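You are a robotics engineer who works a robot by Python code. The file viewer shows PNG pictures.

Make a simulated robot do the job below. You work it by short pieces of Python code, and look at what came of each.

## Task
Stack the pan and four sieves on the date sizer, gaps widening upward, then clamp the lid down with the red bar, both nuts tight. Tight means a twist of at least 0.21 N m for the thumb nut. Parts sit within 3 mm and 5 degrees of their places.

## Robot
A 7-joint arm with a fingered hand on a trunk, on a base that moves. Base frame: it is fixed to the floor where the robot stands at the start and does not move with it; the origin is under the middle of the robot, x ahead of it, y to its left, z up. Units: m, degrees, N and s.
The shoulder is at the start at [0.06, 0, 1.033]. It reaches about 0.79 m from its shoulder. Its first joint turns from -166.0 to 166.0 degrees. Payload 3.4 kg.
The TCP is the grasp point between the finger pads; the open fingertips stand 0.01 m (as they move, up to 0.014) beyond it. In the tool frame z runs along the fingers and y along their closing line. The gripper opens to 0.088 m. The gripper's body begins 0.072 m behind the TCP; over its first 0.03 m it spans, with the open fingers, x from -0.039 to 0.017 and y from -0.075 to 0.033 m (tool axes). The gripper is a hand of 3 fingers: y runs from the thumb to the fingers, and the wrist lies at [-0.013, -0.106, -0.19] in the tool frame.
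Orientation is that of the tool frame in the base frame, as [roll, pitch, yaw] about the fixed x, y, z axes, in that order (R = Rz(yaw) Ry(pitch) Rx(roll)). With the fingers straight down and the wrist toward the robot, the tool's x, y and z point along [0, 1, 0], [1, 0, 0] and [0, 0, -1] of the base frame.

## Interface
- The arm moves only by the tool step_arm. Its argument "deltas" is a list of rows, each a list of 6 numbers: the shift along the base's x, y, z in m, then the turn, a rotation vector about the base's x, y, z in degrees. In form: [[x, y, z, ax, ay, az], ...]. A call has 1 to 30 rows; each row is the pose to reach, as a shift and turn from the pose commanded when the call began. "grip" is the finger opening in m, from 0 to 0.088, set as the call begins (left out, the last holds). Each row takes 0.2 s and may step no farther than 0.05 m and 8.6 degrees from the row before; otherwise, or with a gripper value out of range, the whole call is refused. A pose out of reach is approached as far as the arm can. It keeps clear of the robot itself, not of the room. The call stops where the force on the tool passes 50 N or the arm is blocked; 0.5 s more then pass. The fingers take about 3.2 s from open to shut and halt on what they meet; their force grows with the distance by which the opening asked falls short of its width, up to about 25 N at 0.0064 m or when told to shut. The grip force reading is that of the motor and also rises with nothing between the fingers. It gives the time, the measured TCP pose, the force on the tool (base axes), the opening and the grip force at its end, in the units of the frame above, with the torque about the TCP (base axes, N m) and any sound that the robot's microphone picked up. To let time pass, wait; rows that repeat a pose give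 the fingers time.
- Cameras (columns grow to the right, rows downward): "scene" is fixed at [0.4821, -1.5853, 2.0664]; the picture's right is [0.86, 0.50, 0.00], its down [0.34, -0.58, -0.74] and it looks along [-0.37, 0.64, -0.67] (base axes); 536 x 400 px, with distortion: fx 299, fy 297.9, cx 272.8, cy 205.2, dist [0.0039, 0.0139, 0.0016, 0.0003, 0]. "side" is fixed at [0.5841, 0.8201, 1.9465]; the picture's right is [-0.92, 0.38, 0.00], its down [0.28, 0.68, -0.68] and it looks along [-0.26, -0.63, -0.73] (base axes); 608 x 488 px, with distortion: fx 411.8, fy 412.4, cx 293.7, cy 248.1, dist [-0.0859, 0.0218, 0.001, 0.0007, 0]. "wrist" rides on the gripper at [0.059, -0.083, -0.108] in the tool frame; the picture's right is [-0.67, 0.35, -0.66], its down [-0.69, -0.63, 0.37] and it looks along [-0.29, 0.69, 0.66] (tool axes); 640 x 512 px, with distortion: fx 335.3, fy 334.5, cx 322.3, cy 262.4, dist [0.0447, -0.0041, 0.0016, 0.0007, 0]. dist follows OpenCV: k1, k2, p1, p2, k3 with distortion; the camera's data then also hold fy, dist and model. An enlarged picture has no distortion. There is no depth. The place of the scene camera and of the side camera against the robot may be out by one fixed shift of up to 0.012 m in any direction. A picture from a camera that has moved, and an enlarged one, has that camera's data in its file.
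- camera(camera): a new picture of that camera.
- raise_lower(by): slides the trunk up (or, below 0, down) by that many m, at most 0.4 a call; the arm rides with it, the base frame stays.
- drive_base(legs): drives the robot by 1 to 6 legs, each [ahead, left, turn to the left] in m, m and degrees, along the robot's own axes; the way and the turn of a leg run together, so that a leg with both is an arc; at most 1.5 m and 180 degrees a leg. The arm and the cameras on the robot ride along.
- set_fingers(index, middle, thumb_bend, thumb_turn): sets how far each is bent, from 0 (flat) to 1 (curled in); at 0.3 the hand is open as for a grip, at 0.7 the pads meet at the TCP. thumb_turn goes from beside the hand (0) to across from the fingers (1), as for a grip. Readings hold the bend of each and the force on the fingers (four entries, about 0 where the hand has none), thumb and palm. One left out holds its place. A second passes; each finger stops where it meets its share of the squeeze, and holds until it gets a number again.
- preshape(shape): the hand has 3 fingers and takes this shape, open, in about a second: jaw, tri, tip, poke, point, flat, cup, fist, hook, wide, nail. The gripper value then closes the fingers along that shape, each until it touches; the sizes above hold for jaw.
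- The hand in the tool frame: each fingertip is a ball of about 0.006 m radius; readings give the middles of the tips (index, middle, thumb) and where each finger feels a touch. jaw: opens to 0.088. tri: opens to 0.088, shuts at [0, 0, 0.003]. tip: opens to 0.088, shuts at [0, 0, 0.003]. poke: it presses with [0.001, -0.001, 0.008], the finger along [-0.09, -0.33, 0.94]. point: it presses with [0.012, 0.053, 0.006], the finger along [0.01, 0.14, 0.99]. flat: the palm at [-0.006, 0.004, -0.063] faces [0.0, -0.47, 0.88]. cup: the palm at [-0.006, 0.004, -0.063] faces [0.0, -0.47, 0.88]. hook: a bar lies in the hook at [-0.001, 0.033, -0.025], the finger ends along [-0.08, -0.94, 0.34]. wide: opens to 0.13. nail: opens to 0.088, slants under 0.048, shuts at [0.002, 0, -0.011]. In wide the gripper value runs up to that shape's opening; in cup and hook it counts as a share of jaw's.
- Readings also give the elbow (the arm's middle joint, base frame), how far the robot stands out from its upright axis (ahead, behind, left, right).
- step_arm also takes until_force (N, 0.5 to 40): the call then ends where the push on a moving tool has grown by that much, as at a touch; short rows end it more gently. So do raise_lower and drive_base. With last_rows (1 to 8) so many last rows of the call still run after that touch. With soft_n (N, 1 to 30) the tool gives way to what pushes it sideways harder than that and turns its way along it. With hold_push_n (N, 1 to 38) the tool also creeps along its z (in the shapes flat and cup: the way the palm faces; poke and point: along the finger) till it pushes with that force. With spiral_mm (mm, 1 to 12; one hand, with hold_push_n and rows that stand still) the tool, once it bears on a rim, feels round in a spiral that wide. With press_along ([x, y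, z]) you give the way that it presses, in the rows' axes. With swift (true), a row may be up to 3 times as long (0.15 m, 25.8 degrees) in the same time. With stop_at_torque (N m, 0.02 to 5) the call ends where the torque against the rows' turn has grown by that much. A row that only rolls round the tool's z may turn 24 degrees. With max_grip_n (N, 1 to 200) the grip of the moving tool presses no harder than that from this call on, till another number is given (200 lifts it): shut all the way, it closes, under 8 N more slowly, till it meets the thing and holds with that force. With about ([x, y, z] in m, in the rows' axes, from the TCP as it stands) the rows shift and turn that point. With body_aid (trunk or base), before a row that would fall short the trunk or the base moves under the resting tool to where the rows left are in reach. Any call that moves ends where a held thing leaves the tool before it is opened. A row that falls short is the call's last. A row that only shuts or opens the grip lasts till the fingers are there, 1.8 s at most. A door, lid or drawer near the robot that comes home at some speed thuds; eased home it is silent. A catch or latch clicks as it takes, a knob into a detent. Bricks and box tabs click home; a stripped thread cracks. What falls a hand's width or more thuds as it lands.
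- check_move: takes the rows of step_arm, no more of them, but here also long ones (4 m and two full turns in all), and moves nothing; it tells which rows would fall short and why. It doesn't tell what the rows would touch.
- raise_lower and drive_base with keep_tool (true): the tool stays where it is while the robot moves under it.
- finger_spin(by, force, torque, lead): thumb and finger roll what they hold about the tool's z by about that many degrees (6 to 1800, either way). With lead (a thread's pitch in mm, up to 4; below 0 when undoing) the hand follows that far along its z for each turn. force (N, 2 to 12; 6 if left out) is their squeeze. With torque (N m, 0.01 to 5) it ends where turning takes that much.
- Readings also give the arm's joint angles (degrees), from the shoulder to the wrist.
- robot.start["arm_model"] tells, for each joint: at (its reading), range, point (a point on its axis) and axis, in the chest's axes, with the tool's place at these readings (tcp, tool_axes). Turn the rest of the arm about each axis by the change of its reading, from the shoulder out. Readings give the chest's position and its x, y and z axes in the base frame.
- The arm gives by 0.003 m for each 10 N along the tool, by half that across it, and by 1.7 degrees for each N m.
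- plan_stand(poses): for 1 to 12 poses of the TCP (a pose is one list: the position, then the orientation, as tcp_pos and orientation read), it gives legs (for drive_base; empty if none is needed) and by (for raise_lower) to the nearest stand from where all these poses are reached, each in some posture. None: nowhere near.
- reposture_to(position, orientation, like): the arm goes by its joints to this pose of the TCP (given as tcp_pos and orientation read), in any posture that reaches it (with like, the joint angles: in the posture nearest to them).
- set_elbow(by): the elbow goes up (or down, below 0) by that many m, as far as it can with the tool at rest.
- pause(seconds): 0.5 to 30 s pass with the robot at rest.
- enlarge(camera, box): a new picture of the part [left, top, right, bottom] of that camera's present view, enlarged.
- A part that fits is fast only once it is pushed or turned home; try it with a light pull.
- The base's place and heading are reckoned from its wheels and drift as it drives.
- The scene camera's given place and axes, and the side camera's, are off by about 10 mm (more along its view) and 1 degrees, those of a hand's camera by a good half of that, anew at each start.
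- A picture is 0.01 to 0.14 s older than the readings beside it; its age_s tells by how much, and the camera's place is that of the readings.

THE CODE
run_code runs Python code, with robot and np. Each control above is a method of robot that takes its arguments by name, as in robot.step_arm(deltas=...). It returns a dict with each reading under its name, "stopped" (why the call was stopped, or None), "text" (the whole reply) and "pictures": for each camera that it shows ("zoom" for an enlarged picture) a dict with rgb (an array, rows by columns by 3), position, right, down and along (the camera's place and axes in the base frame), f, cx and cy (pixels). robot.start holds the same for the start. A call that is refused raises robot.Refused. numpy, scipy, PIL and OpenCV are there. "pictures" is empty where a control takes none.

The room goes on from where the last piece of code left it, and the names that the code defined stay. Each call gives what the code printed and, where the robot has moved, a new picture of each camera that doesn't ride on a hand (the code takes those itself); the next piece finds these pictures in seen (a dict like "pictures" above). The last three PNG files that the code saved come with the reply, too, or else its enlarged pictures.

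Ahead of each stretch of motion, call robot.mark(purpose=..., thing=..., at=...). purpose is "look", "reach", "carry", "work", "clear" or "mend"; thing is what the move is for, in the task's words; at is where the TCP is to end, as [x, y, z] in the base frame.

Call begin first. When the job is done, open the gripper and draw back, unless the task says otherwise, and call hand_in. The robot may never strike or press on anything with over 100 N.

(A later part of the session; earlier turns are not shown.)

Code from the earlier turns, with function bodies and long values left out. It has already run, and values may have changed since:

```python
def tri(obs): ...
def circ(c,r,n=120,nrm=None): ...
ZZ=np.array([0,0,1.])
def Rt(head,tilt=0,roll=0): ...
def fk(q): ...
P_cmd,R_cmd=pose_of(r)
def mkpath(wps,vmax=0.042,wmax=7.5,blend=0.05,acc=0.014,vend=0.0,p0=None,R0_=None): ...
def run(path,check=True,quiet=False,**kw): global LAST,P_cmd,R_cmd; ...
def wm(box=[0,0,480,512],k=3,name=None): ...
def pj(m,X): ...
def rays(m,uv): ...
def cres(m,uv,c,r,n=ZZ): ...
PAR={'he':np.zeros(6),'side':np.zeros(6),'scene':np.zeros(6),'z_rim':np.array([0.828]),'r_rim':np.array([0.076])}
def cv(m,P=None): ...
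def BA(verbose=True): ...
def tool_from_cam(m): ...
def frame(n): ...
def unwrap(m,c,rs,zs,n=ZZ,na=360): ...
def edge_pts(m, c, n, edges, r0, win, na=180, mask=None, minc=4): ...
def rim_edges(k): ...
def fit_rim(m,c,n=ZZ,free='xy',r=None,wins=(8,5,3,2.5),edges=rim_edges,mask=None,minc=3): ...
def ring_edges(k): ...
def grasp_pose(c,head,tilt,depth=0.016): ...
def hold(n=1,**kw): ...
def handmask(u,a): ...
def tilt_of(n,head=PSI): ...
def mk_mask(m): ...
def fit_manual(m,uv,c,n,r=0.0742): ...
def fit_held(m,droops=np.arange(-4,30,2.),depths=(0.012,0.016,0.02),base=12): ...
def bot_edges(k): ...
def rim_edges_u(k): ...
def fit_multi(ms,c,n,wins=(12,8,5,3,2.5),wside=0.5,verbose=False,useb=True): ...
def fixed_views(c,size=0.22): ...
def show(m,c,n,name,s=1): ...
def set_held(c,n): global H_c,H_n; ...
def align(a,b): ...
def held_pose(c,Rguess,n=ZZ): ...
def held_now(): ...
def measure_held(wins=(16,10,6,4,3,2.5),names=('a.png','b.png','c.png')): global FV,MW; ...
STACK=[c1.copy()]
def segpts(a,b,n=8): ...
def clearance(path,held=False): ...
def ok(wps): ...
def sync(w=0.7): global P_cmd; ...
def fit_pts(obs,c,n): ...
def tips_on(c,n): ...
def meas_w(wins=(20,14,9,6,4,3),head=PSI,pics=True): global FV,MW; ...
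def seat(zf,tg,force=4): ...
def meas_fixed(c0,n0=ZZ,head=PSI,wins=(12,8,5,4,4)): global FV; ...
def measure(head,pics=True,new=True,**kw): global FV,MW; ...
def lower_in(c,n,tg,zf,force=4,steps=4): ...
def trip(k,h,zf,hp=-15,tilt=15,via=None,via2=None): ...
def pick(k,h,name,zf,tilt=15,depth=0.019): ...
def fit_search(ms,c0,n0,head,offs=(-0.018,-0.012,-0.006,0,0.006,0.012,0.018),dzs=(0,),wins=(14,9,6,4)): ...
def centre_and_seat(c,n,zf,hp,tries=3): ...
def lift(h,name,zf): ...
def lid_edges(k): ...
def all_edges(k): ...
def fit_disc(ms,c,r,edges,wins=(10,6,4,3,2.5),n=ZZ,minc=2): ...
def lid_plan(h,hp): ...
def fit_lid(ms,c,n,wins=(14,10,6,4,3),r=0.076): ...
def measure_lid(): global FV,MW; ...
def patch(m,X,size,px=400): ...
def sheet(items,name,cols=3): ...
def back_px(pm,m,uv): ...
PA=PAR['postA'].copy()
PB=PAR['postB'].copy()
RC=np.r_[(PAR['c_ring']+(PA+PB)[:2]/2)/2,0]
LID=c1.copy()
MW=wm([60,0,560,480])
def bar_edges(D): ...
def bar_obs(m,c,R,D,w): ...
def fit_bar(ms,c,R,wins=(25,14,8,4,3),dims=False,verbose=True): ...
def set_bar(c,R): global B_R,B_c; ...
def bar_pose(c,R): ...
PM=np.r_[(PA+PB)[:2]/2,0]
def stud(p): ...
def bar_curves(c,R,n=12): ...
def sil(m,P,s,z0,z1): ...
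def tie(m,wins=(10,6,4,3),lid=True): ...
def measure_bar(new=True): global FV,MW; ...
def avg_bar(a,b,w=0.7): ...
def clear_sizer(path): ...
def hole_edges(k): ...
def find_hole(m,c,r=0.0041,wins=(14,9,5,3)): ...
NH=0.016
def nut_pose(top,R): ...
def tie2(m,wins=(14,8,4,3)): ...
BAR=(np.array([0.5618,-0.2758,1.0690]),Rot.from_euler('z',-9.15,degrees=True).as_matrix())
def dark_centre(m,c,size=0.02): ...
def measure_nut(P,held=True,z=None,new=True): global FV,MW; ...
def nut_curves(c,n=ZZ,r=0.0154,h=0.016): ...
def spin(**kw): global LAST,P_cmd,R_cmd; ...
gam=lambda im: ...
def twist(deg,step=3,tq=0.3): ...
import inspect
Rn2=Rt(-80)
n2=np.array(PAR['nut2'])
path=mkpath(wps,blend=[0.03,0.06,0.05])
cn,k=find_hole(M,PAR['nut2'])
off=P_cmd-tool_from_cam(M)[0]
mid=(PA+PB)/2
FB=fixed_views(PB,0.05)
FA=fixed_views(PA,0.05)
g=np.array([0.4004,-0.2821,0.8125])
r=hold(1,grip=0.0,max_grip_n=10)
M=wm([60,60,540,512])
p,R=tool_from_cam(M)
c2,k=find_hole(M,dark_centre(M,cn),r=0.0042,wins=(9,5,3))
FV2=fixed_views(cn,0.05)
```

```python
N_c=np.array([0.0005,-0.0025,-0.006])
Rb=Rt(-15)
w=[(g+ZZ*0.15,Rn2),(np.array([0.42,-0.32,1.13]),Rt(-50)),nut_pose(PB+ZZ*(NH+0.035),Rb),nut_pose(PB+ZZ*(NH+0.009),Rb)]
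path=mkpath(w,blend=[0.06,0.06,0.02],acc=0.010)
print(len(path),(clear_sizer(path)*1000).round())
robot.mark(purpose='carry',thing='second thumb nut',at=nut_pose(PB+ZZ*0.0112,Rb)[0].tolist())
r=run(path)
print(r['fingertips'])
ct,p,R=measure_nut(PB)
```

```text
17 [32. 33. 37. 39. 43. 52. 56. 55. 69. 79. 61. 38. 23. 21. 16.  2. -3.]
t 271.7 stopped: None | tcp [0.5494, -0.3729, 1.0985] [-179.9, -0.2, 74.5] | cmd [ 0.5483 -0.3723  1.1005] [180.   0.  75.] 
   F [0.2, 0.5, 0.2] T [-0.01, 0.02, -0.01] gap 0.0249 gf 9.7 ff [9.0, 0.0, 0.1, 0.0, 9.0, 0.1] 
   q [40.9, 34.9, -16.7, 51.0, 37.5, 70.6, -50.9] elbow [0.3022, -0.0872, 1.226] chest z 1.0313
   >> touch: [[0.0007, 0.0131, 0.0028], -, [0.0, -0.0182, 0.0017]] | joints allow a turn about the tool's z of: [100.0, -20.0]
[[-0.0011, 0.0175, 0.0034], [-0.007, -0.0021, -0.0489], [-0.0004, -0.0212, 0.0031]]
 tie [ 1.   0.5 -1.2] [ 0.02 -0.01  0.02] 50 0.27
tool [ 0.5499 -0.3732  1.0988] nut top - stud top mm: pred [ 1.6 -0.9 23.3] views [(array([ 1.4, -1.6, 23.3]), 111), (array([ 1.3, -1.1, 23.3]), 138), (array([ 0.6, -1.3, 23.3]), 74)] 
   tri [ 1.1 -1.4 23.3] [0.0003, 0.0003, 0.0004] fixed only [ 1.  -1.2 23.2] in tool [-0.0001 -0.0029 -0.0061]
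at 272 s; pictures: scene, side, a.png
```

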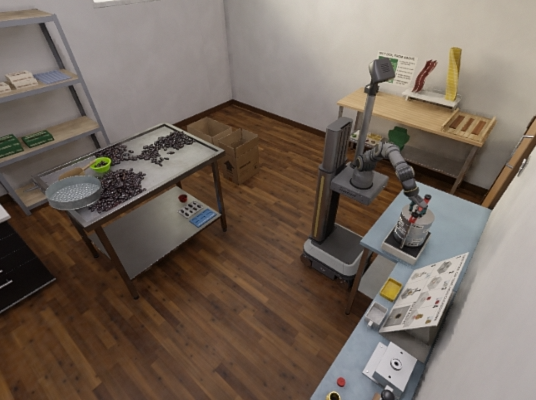

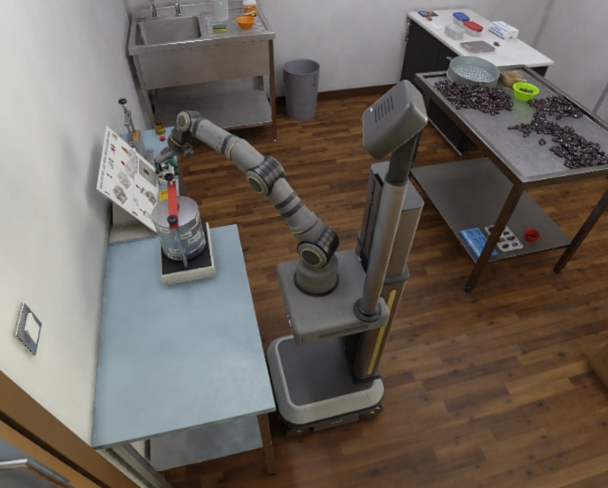

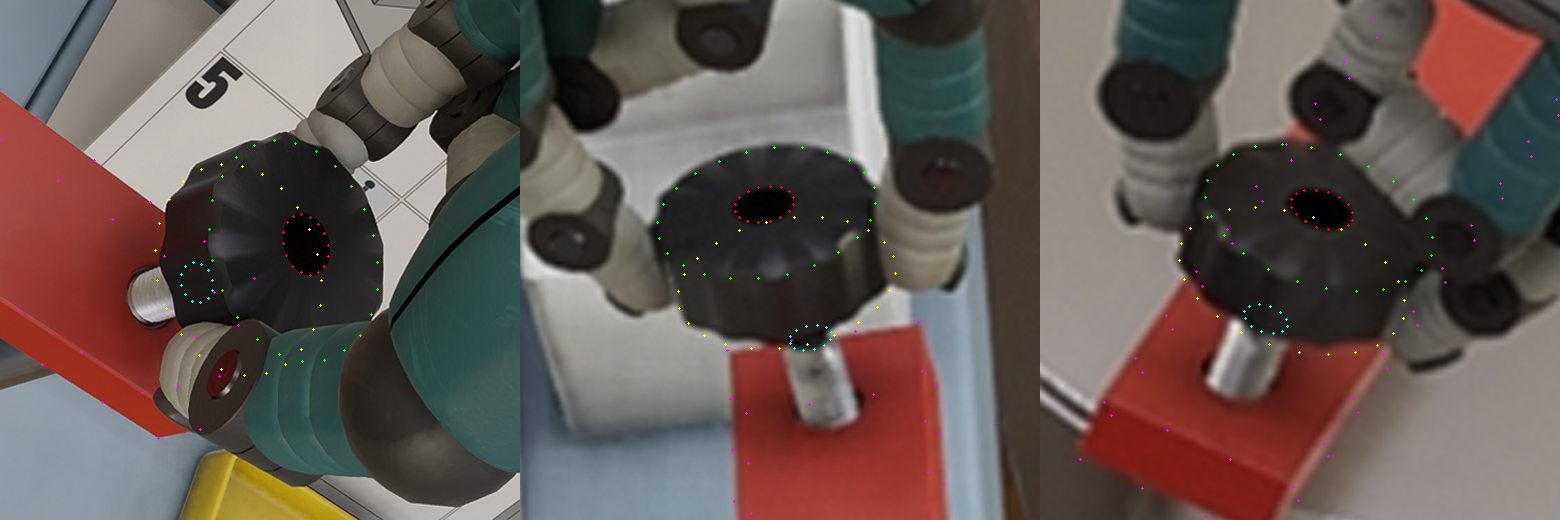

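```python
N_c=R.T@(ct-p)
d=PB+ZZ*(NH+0.003)-ct
p1=P_cmd+d
path=[(p1,Rb)]+[(p1-ZZ*0.002*i,Rb) for i in range(1,7)]
robot.mark(purpose='carry',thing='second thumb nut',at=(p1-ZZ*0.008).tolist())
r=run(path,until_force=3)
print(r['fingertips'])
ct,p,R=measure_nut(PB)
```

```text
t 273.8 stopped: stopped in row 7: the force on the tool changed by as much as was asked; the commanded pose now lies on the row's line, as far along as the tool got | tcp [0.5473, -0.3716, 1.0861] [-179.9, -0.1, 74.4] | cmd [ 0.5473 -0.3716  1.0861] [-179.9   -0.1   74.4] 
   F [-1.3, -0.9, 0.5] T [-0.04, 0.01, 0.01] gap 0.0254 gf 9.9 ff [9.6, 0.1, 0.0, 0.0, 10.3, 0.0] 
   q [40.3, 33.4, -16.4, 55.7, 37.5, 67.8, -52.5] elbow [0.2946, -0.0858, 1.233] chest z 1.0312
   >> touch: [[0.0002, 0.0131, 0.0021], -, [0.0003, -0.0182, 0.0021]] | joints allow a turn about the tool's z of: [100.0, -20.0] | stopped in row 7: the force on the tool changed by as much as was asked; the commanded pose now lies on the row's line, as far along as the tool got
[[-0.0011, 0.0175, 0.0034], [-0.007, -0.0021, -0.0489], [-0.0003, -0.0209, 0.0019]]
 tie [ 0.6 -1.5 -0.5] [ 0.   -0.   -0.06] 48 0.31
tool [ 0.5485 -0.3738  1.0861] nut top - stud top mm: pred [-0.4 -1.9 10.7] views [(array([ 0.3, -3. , 10.7]), 104), (array([ 0.3, -0.1, 10.7]), 109), (array([-0.1,  0.5, 10.7]), 88)] 
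   tri [-0.1 -1.1 11.3] [0.0011, 0.0012, 0.0005] fixed only [ 0.1  0.2 10.9] in tool [ 0.0007 -0.0029 -0.0067]
at 274 s; pictures: scene, side, a.png
```

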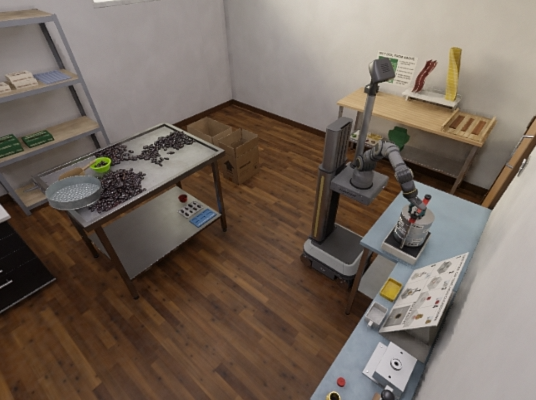

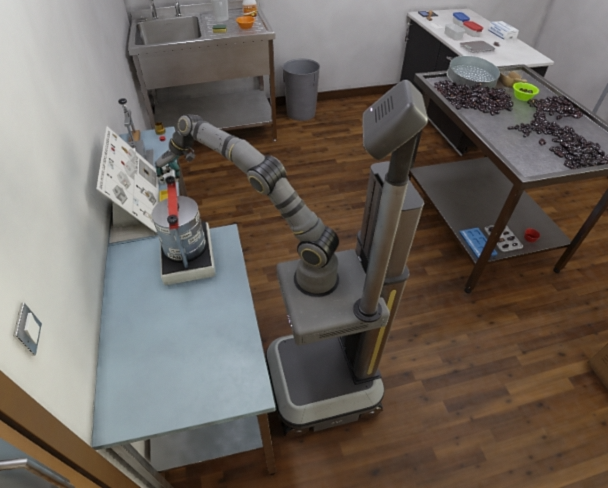

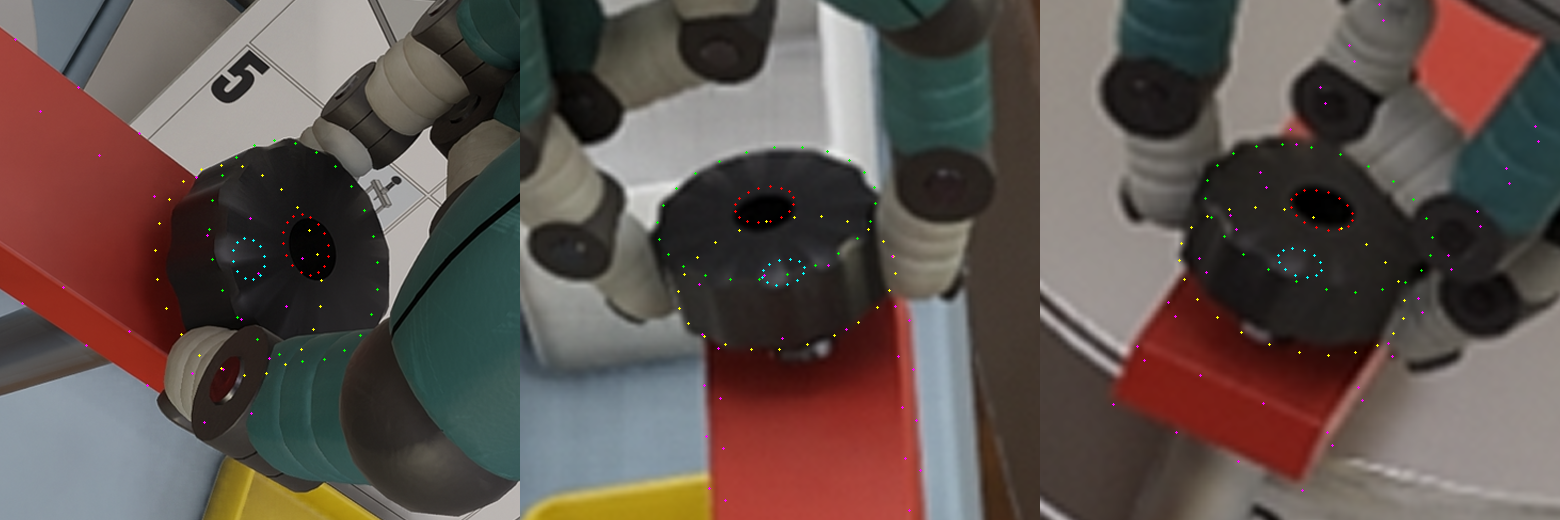

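```python
robot.mark(purpose='work',thing='second thumb nut',at=(P_cmd-ZZ*0.005).tolist())
r=spin(by=1800,force=6,torque=0.12,lead=1.5)
print(r['text'][-500:])
ct,p,R=measure_nut(PB,held=False,z=PB[2]+0.007)
```

```text
t 333.1 stopped: None | tcp [0.5487, -0.3724, 1.0816] [-179.9, -0.2, 74.4] | cmd [ 0.5487 -0.3724  1.0816] [-179.9   -0.2   74.4] 
   F [-0.5, 0.2, 0.8] T [-0.02, -0.01, 0.01] gap 0.0341 gf 0.1 ff [0.0, 0.0, 0.0, 0.1, 0.0, 0.1] 
   q [40.3, 33.2, -16.3, 56.7, 37.6, 67.0, -52.9] elbow [0.2946, -0.0858, 1.233] chest z 1.0313
   >> fingers rolled: 1055.0 | strokes: 30
[[0.0002, 0.0221, 0.0038], [-0.0072, -0.0015, -0.0422], [0.0004, -0.0265, 0.0034]]
0, 0.1, 0.0, 0.1]
fingertips: [[0.0002, 0.0221, 0.0038], [-0.0072, -0.0015, -0.0422], [0.0004, -0.0265, 0.0034]]
joint angles: [40.3, 33.2, -16.3, 56.7, 37.6, 67.0, -52.9]
elbow: [0.2946, -0.0858, 1.233]
trunk travel left (down, up): [-0.506, 0.084]
robot x, y, heading: [0.1343, 0.0607, -9.1]
stands out: [0.52, 0.264, 0.272, 0.418]
chest position: [0.1335, 0.0614, 1.0313]
chest axes: [[0.9879, -0.1548, 0.0003], [0.1548, 0.9879, 0.0001], [-0.0003, -0.0001, 1.0]]
fingers rolled: 1055.0
strokes: 30
 tie [ 1.1 -0.1 -0.8] [ 0.04 -0.01 -0.08] 46 0.22
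tool [ 0.5493 -0.3711  1.0819] nut top - stud top mm: pred [0. 0. 7.] views [(array([-0.1,  0.8,  7. ]), 149), (array([0.4, 1.4, 7. ]), 180), (array([-0.3, -0.8,  7. ]), 99)] 
   tri [0.1 0.3 6.2] [0.0002, 0.0002, 0.0004] fixed only [0.  0.2 6.2] in tool [-0.0007 -0.0031 -0.0059]
at 333 s; pictures: scene, side, a.png
```

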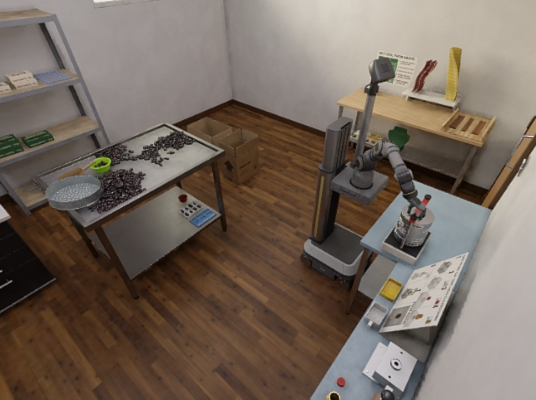

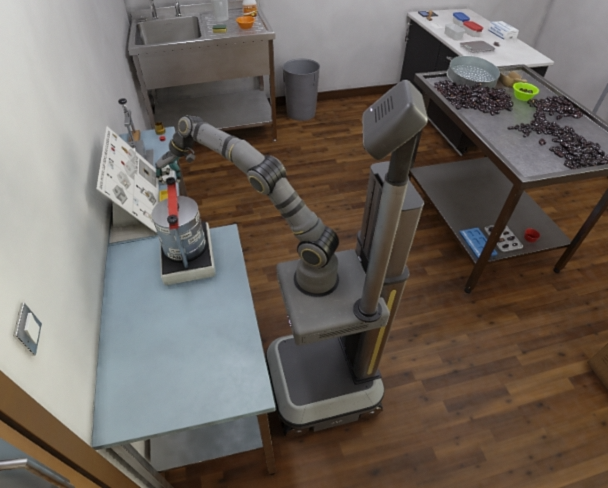

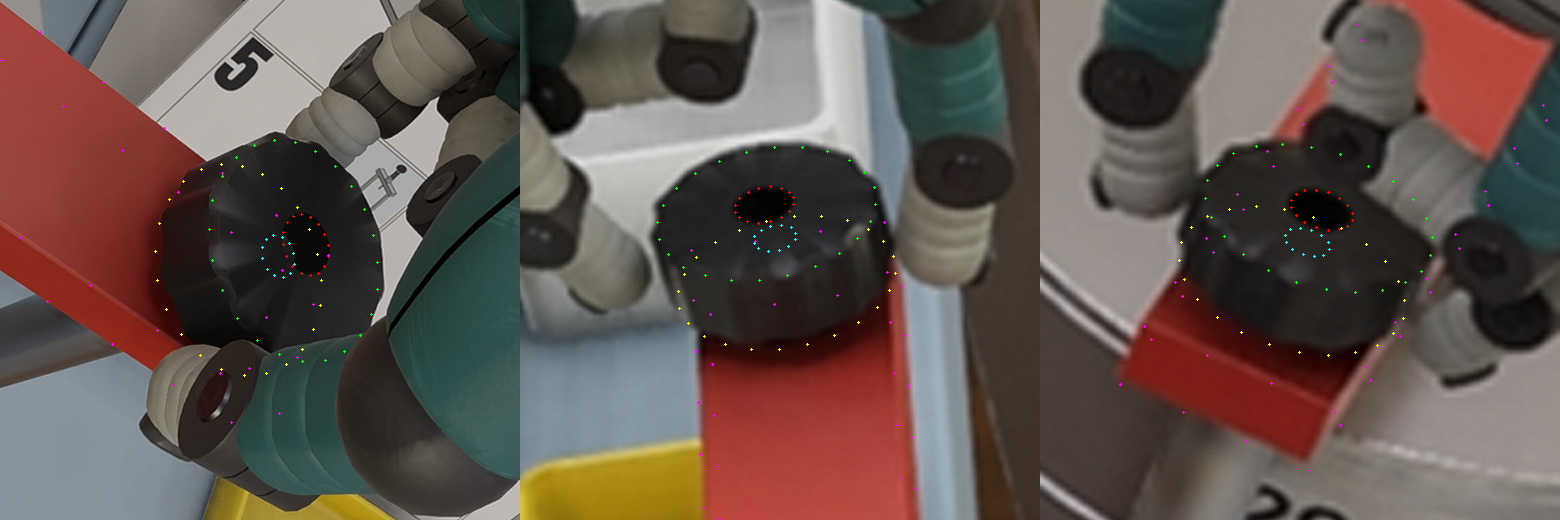

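```python
robot.mark(purpose='work',thing='second thumb nut',at=(P_cmd-ZZ*0.0005).tolist())
r=spin(by=720,force=6,torque=0.12,lead=1.5)
print(r['text'][-400:])
ct,p,R=measure_nut(PB,held=False,z=PB[2]+0.006)
```

```text
t 359.5 stopped: the twist at the wrist rose to the torque asked for | tcp [0.5464, -0.3704, 1.0785] [180.0, -0.2, 41.8] | cmd [ 0.5464 -0.3704  1.0785] [180.   -0.2  41.8] 
   F [0.4, 0.2, 0.6] T [0.01, 0.0, 0.02] gap 0.0346 gf 0.0 ff [0.1, 0.0, 0.0, 0.0, 0.1, 0.1] 
   q [23.5, 25.6, -28.7, 70.6, 21.0, 50.6, -14.7] elbow [0.3011, -0.0372, 1.2513] chest z 1.0313
   >> mean force: [0.21, -0.29, 0.03] | fingers rolled: 126.0 | strokes: 6 | stopped: the twist at the wrist rose to the torque asked for
[[0.0005, 0.023, 0.0045], [-0.0072, -0.0031, -0.0411], [-0.0012, -0.025, 0.0014]]
.0, 50.6, -14.7]
elbow: [0.3011, -0.0372, 1.2513]
trunk travel left (down, up): [-0.506, 0.084]
robot x, y, heading: [0.1343, 0.0607, -9.1]
stands out: [0.515, 0.264, 0.272, 0.4]
chest position: [0.1335, 0.0615, 1.0313]
chest axes: [[0.9879, -0.1548, 0.0003], [0.1548, 0.9879, 0.0], [-0.0003, 0.0001, 1.0]]
fingers rolled: 126.0
strokes: 6
stopped: the twist at the wrist rose to the torque asked for
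 tie [ 1.  -0.1 -1.3] [ 0.01 -0.01  0.  ] 36 0.24
tool [ 0.5485 -0.3714  1.0787] nut top - stud top mm: pred [0. 0. 6.] views [(array([0.8, 0.9, 6. ]), 177), (array([0.3, 0.6, 6. ]), 174), (array([-6. , -0.6,  6. ]), 92)] 
   tri [-1.6  0.3  5.5] [0.0024, 0.0019, 0.0043] fixed only [-2.8 -0.   5.5] in tool [-0.0027 -0.0031 -0.0083]
at 360 s; pictures: scene, side, a.png
```

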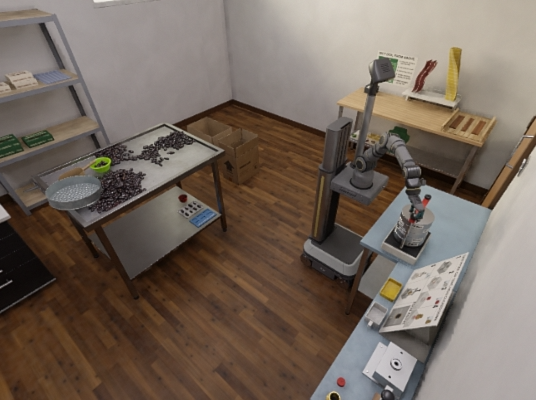

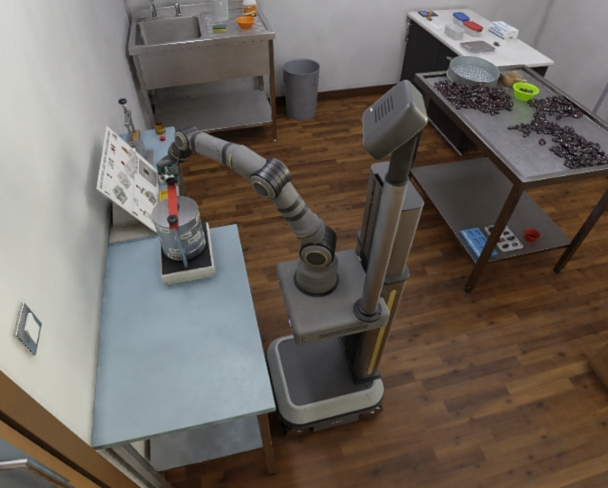

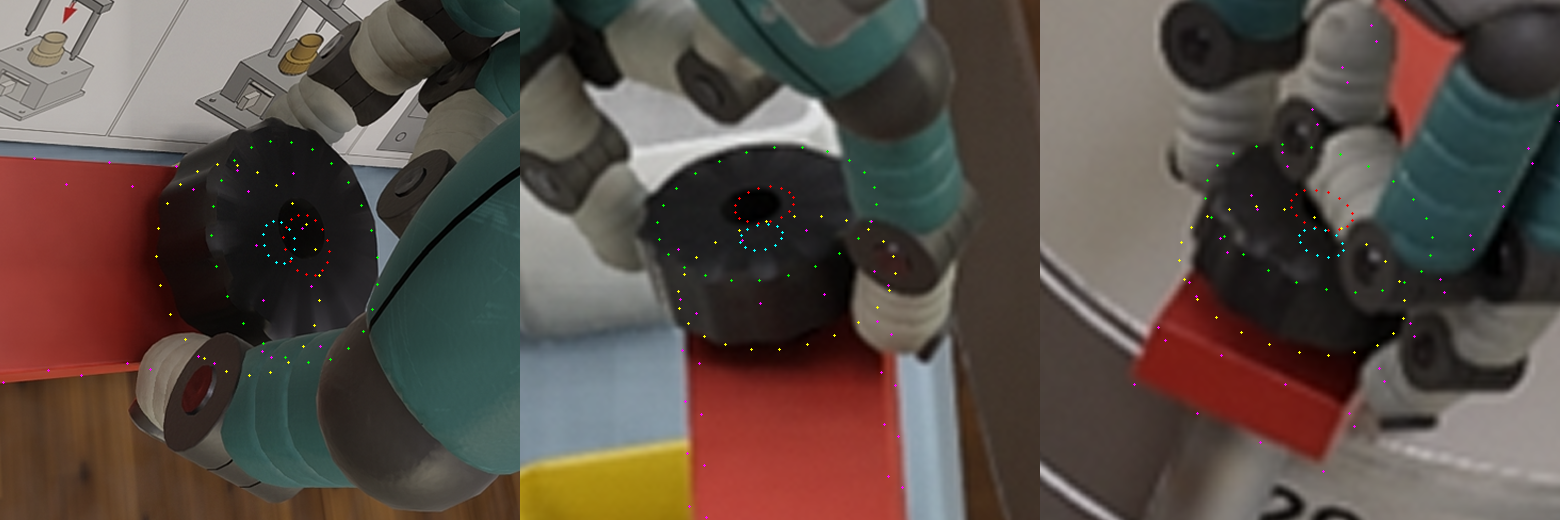

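```python
M_before=MW
tgt=P_cmd+R_cmd@np.array([-0.0008,0,0])+ZZ*0.0033
robot.mark(purpose='work',thing='second thumb nut',at=tgt.tolist())
r=run([(tgt,R_cmd.copy())])
r=hold(1,grip=0.0,max_grip_n=200)
print(r['fingertips'])
M_b2=wm([60,60,540,512])
r=twist(30,step=2.5,tq=0.30)
M_a2=wm([60,60,540,512])
X=PB+ZZ*0.0058
sheet([(patch(m,X-ZZ*0.005,0.075,520),[]) for m in (M_b2,M_a2,fixed_views(X,0.05)[0])],'a.png')
```

```text
t 360.1 stopped: None | tcp [0.5469, -0.3713, 1.0824] [180.0, -0.2, 41.8] | cmd [ 0.5458 -0.3709  1.0818] [180.   -0.2  41.8] 
   F [0.0, 0.0, 0.4] T [-0.01, -0.02, -0.02] gap 0.0347 gf 0.0 ff [0.0, 0.0, 0.0, 0.0, 0.0, 0.0] 
   q [23.7, 25.8, -28.7, 69.6, 21.0, 51.4, -14.6] elbow [0.3011, -0.0371, 1.2517] chest z 1.0313
   >> joints allow a turn about the tool's z of: [70.0, -50.0]
t 361.4 stopped: None | tcp [0.5467, -0.3713, 1.0823] [180.0, -0.2, 41.8] | cmd [ 0.5458 -0.3709  1.0818] [180.   -0.2  41.8] 
   F [-0.6, 0.0, -0.2] T [0.05, 0.02, -0.03] gap 0.0218 gf 25.4 ff [22.7, 0.0, 0.0, 0.0, 23.3, 0.0] 
   q [23.7, 25.8, -28.7, 69.6, 21.0, 51.4, -14.6] elbow [0.3011, -0.0371, 1.2517] chest z 1.0313
   >> mean force: [-0.45, 0.11, 0.03] | touch: [[0.0003, 0.0139, 0.0034], -, [-0.0006, -0.0174, 0.0018]] | joints allow a turn about the tool's z of: [70.0, -50.0]
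[[0.0, 0.0173, 0.0029], [-0.0069, -0.0029, -0.0462], [-0.0007, -0.0204, 0.002]]
t 364.4 stopped: stopped in row 9: the torque grew by the amount asked; the commanded pose is now the measured one | tcp [0.5471, -0.3711, 1.0826] [179.6, -0.3, 22.0] | cmd [ 0.5471 -0.3711  1.0826] [179.6  -0.3  22. ] 
   F [1.3, 0.1, -0.1] T [-0.01, -0.04, 0.29] gap 0.0206 gf 25.5 ff [26.4, 0.1, 0.0, 0.0, 26.0, 0.0] 
   q [12.5, 27.6, -38.9, 69.9, 9.0, 51.5, 13.5] elbow [0.3195, -0.0211, 1.2539] chest z 1.0313
   >> touch: [[0.0015, 0.0142, 0.0039], -, [-0.0025, -0.0168, 0.0013]] | joints allow a turn about the tool's z of: [50.0, -70.0] | stopped in row 9: the torque grew by the amount asked; the commanded pose is now the measured one
turned 19.8 [[0.0017, 0.0173, 0.0039], [-0.007, -0.0017, -0.0493], [-0.0041, -0.0201, 0.0021]]
at 364 s; pictures: scene, side, a.png
```

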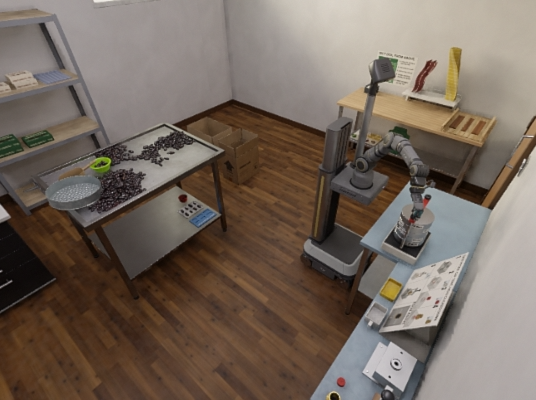

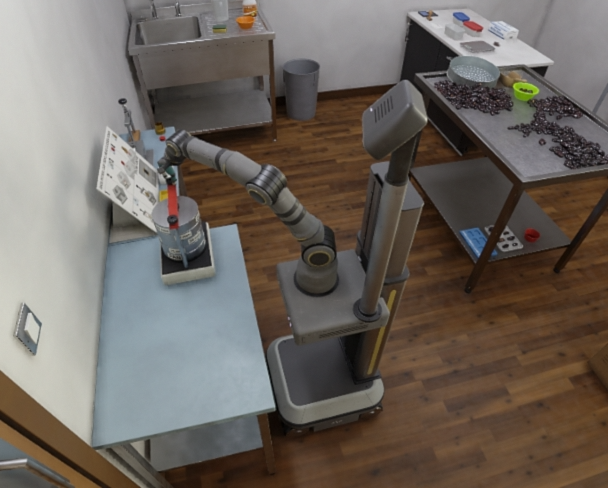

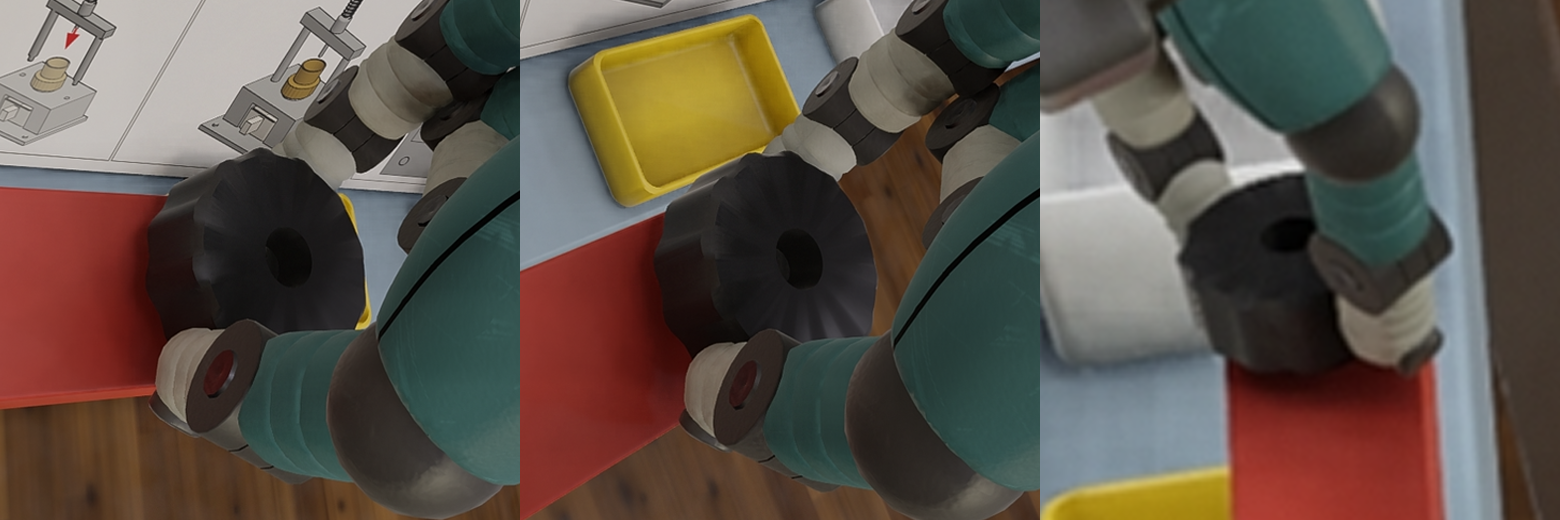

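```python
Rz=Rt(-60)
end=np.array([0.44,-0.29,1.17])
w=[(P_cmd+ZZ*0.05,R_cmd.copy()),(end,Rz)]
path=mkpath(w,blend=0.03,vmax=0.035,acc=0.011)
t=ok(w);print(t,(clear_sizer(path)*1000).round())
assert t.startswith('every')
robot.mark(purpose='clear',thing='second thumb nut',at=end.tolist())
hold(1,grip=0.046)
r=run(path,grip=0.07)
ms=[]
for P in (PA,PB):
    X=P+ZZ*0.0058;F=fixed_views(X,0.05)
    fs=[find_hole(m,dark_centre(m,X),r=0.0042,wins=(3,2.5,2)) for m in F]
    ct,e=tri([(cv(m),pj(cv(m),x[0])[0]) for m,x in zip(F,fs)])
    print('nut top - stud top mm',((ct-P)*1000).round(1),e)
    ms+=[(patch(m,P-ZZ*0.005,0.075,390),nut_curves(ct)[:2]+bar_curves(*BAR)[:1]) for m in F]
sheet(ms,'b.png',cols=4)
C=np.r_[RC[:2],0.96]
FVf=fixed_views(C,0.32)
sheet([(patch(m,C,0.33,780),[]) for m in FVf],'c.png',cols=2)
print(LID,STACK)
```

```text
every row is in reach [-18.  -3.  19.  36.  50.  71.  89. 100. 105.]
t 365.9 stopped: None | tcp [0.5465, -0.371, 1.0823] [179.8, -0.3, 21.4] | cmd [ 0.5471 -0.3711  1.0826] [179.6  -0.3  22. ] 
   F [-0.7, -0.3, -0.5] T [-0.01, -0.01, 0.0] gap 0.0458 gf 0.1 ff [0.0, 0.1, 0.0, 0.0, 0.0, 0.0] 
   q [12.3, 27.7, -39.1, 69.9, 8.9, 51.6, 14.1] elbow [0.3225, -0.0181, 1.2515] chest z 1.0313
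   >> mean force: [-0.03, -0.29, -0.31] | joints allow a turn about the tool's z of: [50.0, -70.0]
t 368.3 stopped: None | tcp [0.4399, -0.2897, 1.1719] [-179.9, -0.1, 29.5] | cmd [ 0.44 -0.29  1.17] [180.   0.  30.] 
   F [-0.1, 0.2, -0.8] T [0.0, 0.0, 0.02] gap 0.069 gf 0.1 ff [0.1, 0.0, 0.0, 0.0, 0.0, 0.0] 
   q [3.0, -6.5, -38.4, 88.9, -10.7, 60.0, 11.5] elbow [0.1869, 0.0307, 1.2975] chest z 1.0313
   >> joints allow a turn about the tool's z of: [90.0, -90.0]
nut top - stud top mm [-0.3  0.4  6.1] [0.0001, 0.0001]
nut top - stud top mm [0.1 0.4 5.8] [0.0003, 0.0003]
[ 0.5616 -0.2745  1.032 ] [array([ 0.5619, -0.2747,  0.9002]), array([ 0.5621, -0.2749,  0.9323]), array([ 0.5613, -0.2755,  0.9643]), array([ 0.5616, -0.2743,  0.9963]), array([ 0.5618, -0.2745,  1.0284])]
at 368 s; pictures: scene, side, b.png, c.png
```

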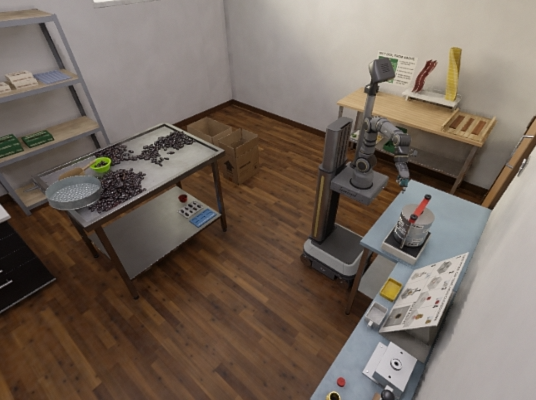

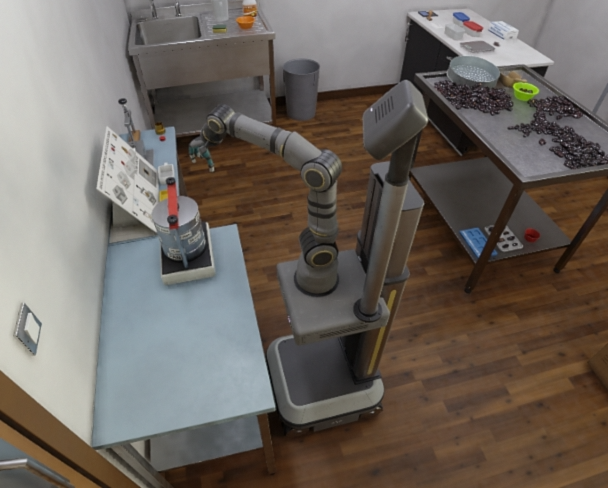

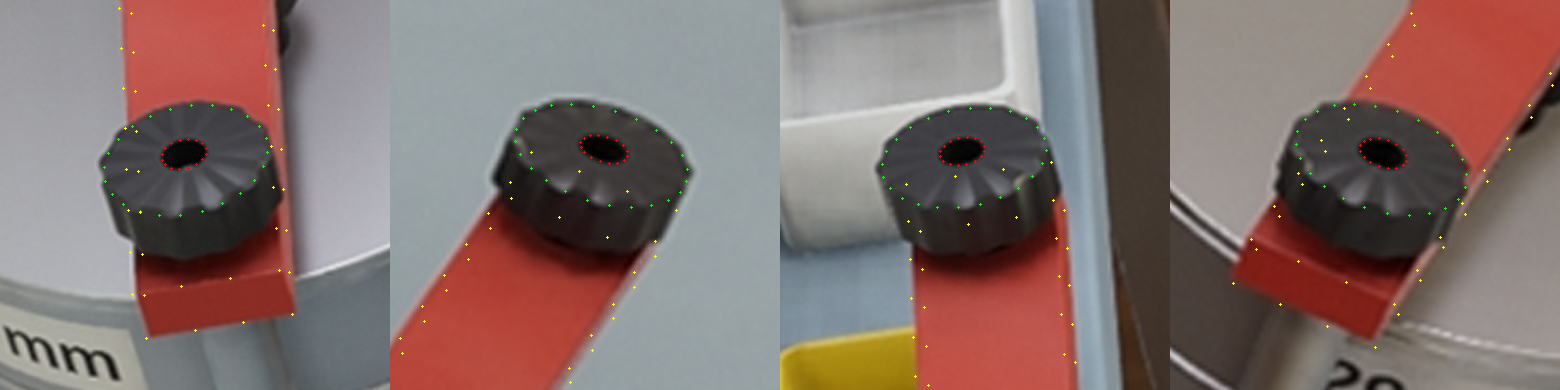

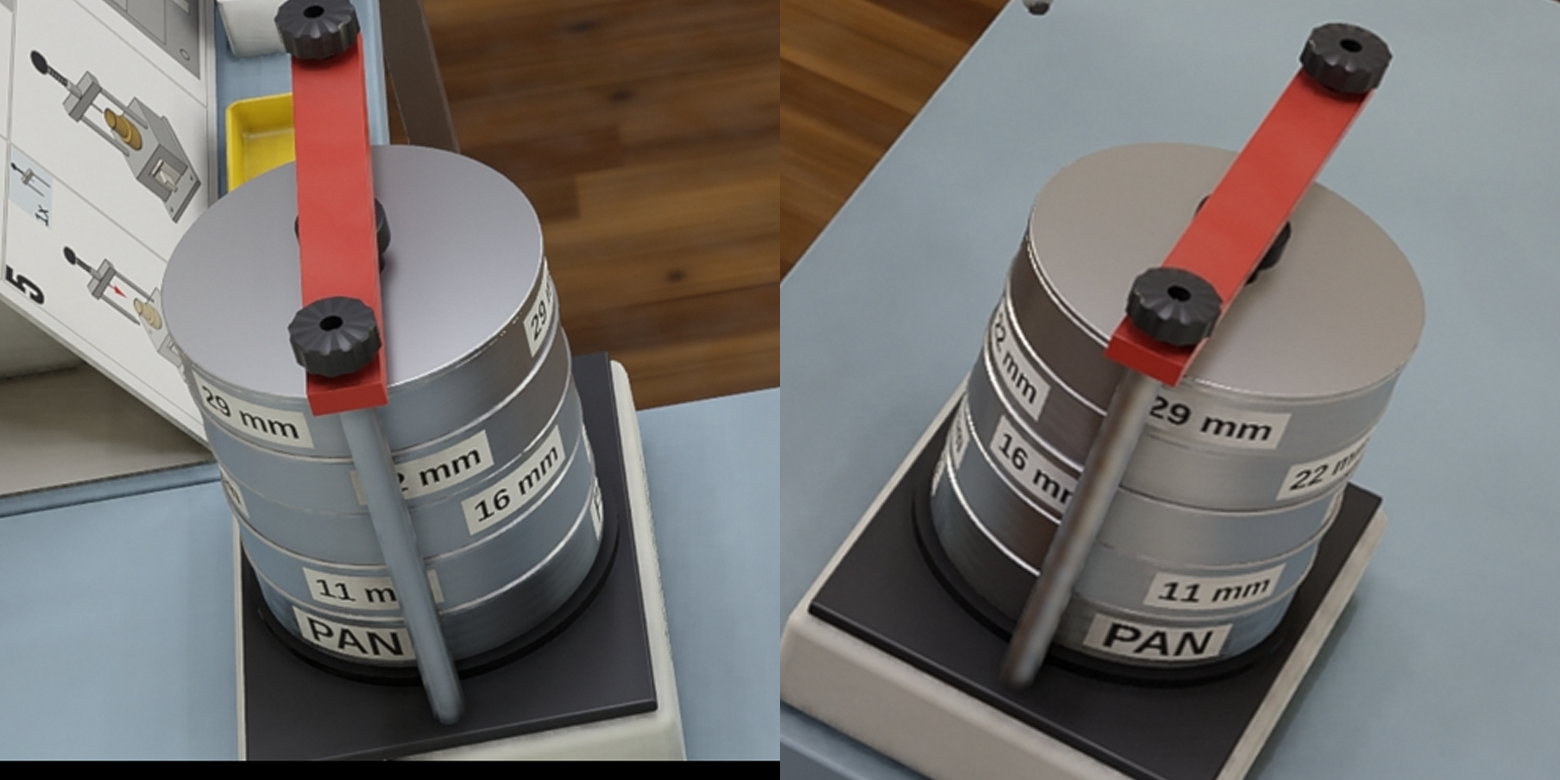

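```python
FV=fixed_views(np.r_[RC[:2],1.045],0.23)
c,n,k=fit_lid(FV,LID,ZZ,wins=(6,4,3));print('lid off axis mm',((c-RC)[:2]*1000).round(1),'z',c[2].round(4),'tilt',np.degrees(np.arccos(n[2])).round(2),k)
cb,Rbar=fit_bar(FV,*BAR,wins=(8,4,3));print('bar off axis mm',((cb-RC)[:2]*1000).round(1))
```

```text
lid off axis mm [0.  1.3] z 1.0321 tilt 0.18 291
 bar [ 0.5612 -0.2756  1.0697] rpy [-0.29  1.88 -9.16] inl 157 161 rms 0.34 
bar off axis mm [-0.3  0.2]
at 368 s; pictures: 1264_zoom.png, 1266_zoom.png
```

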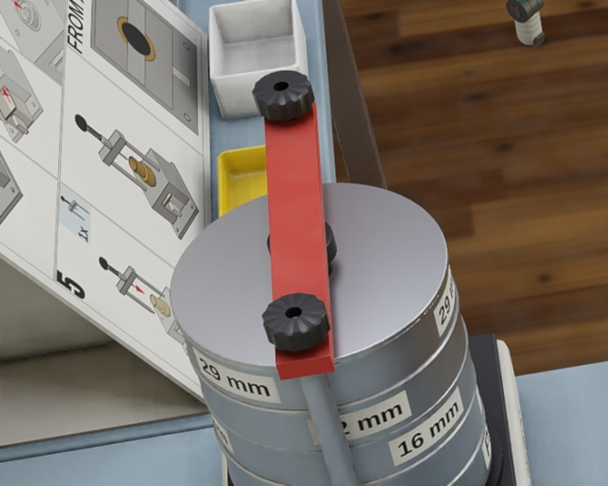

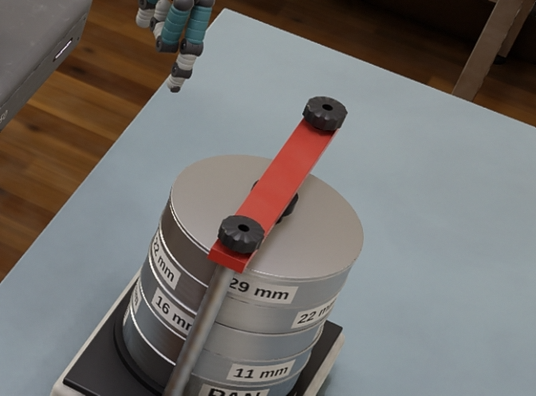

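Request:
hand_in()

```text
Handed in.
```

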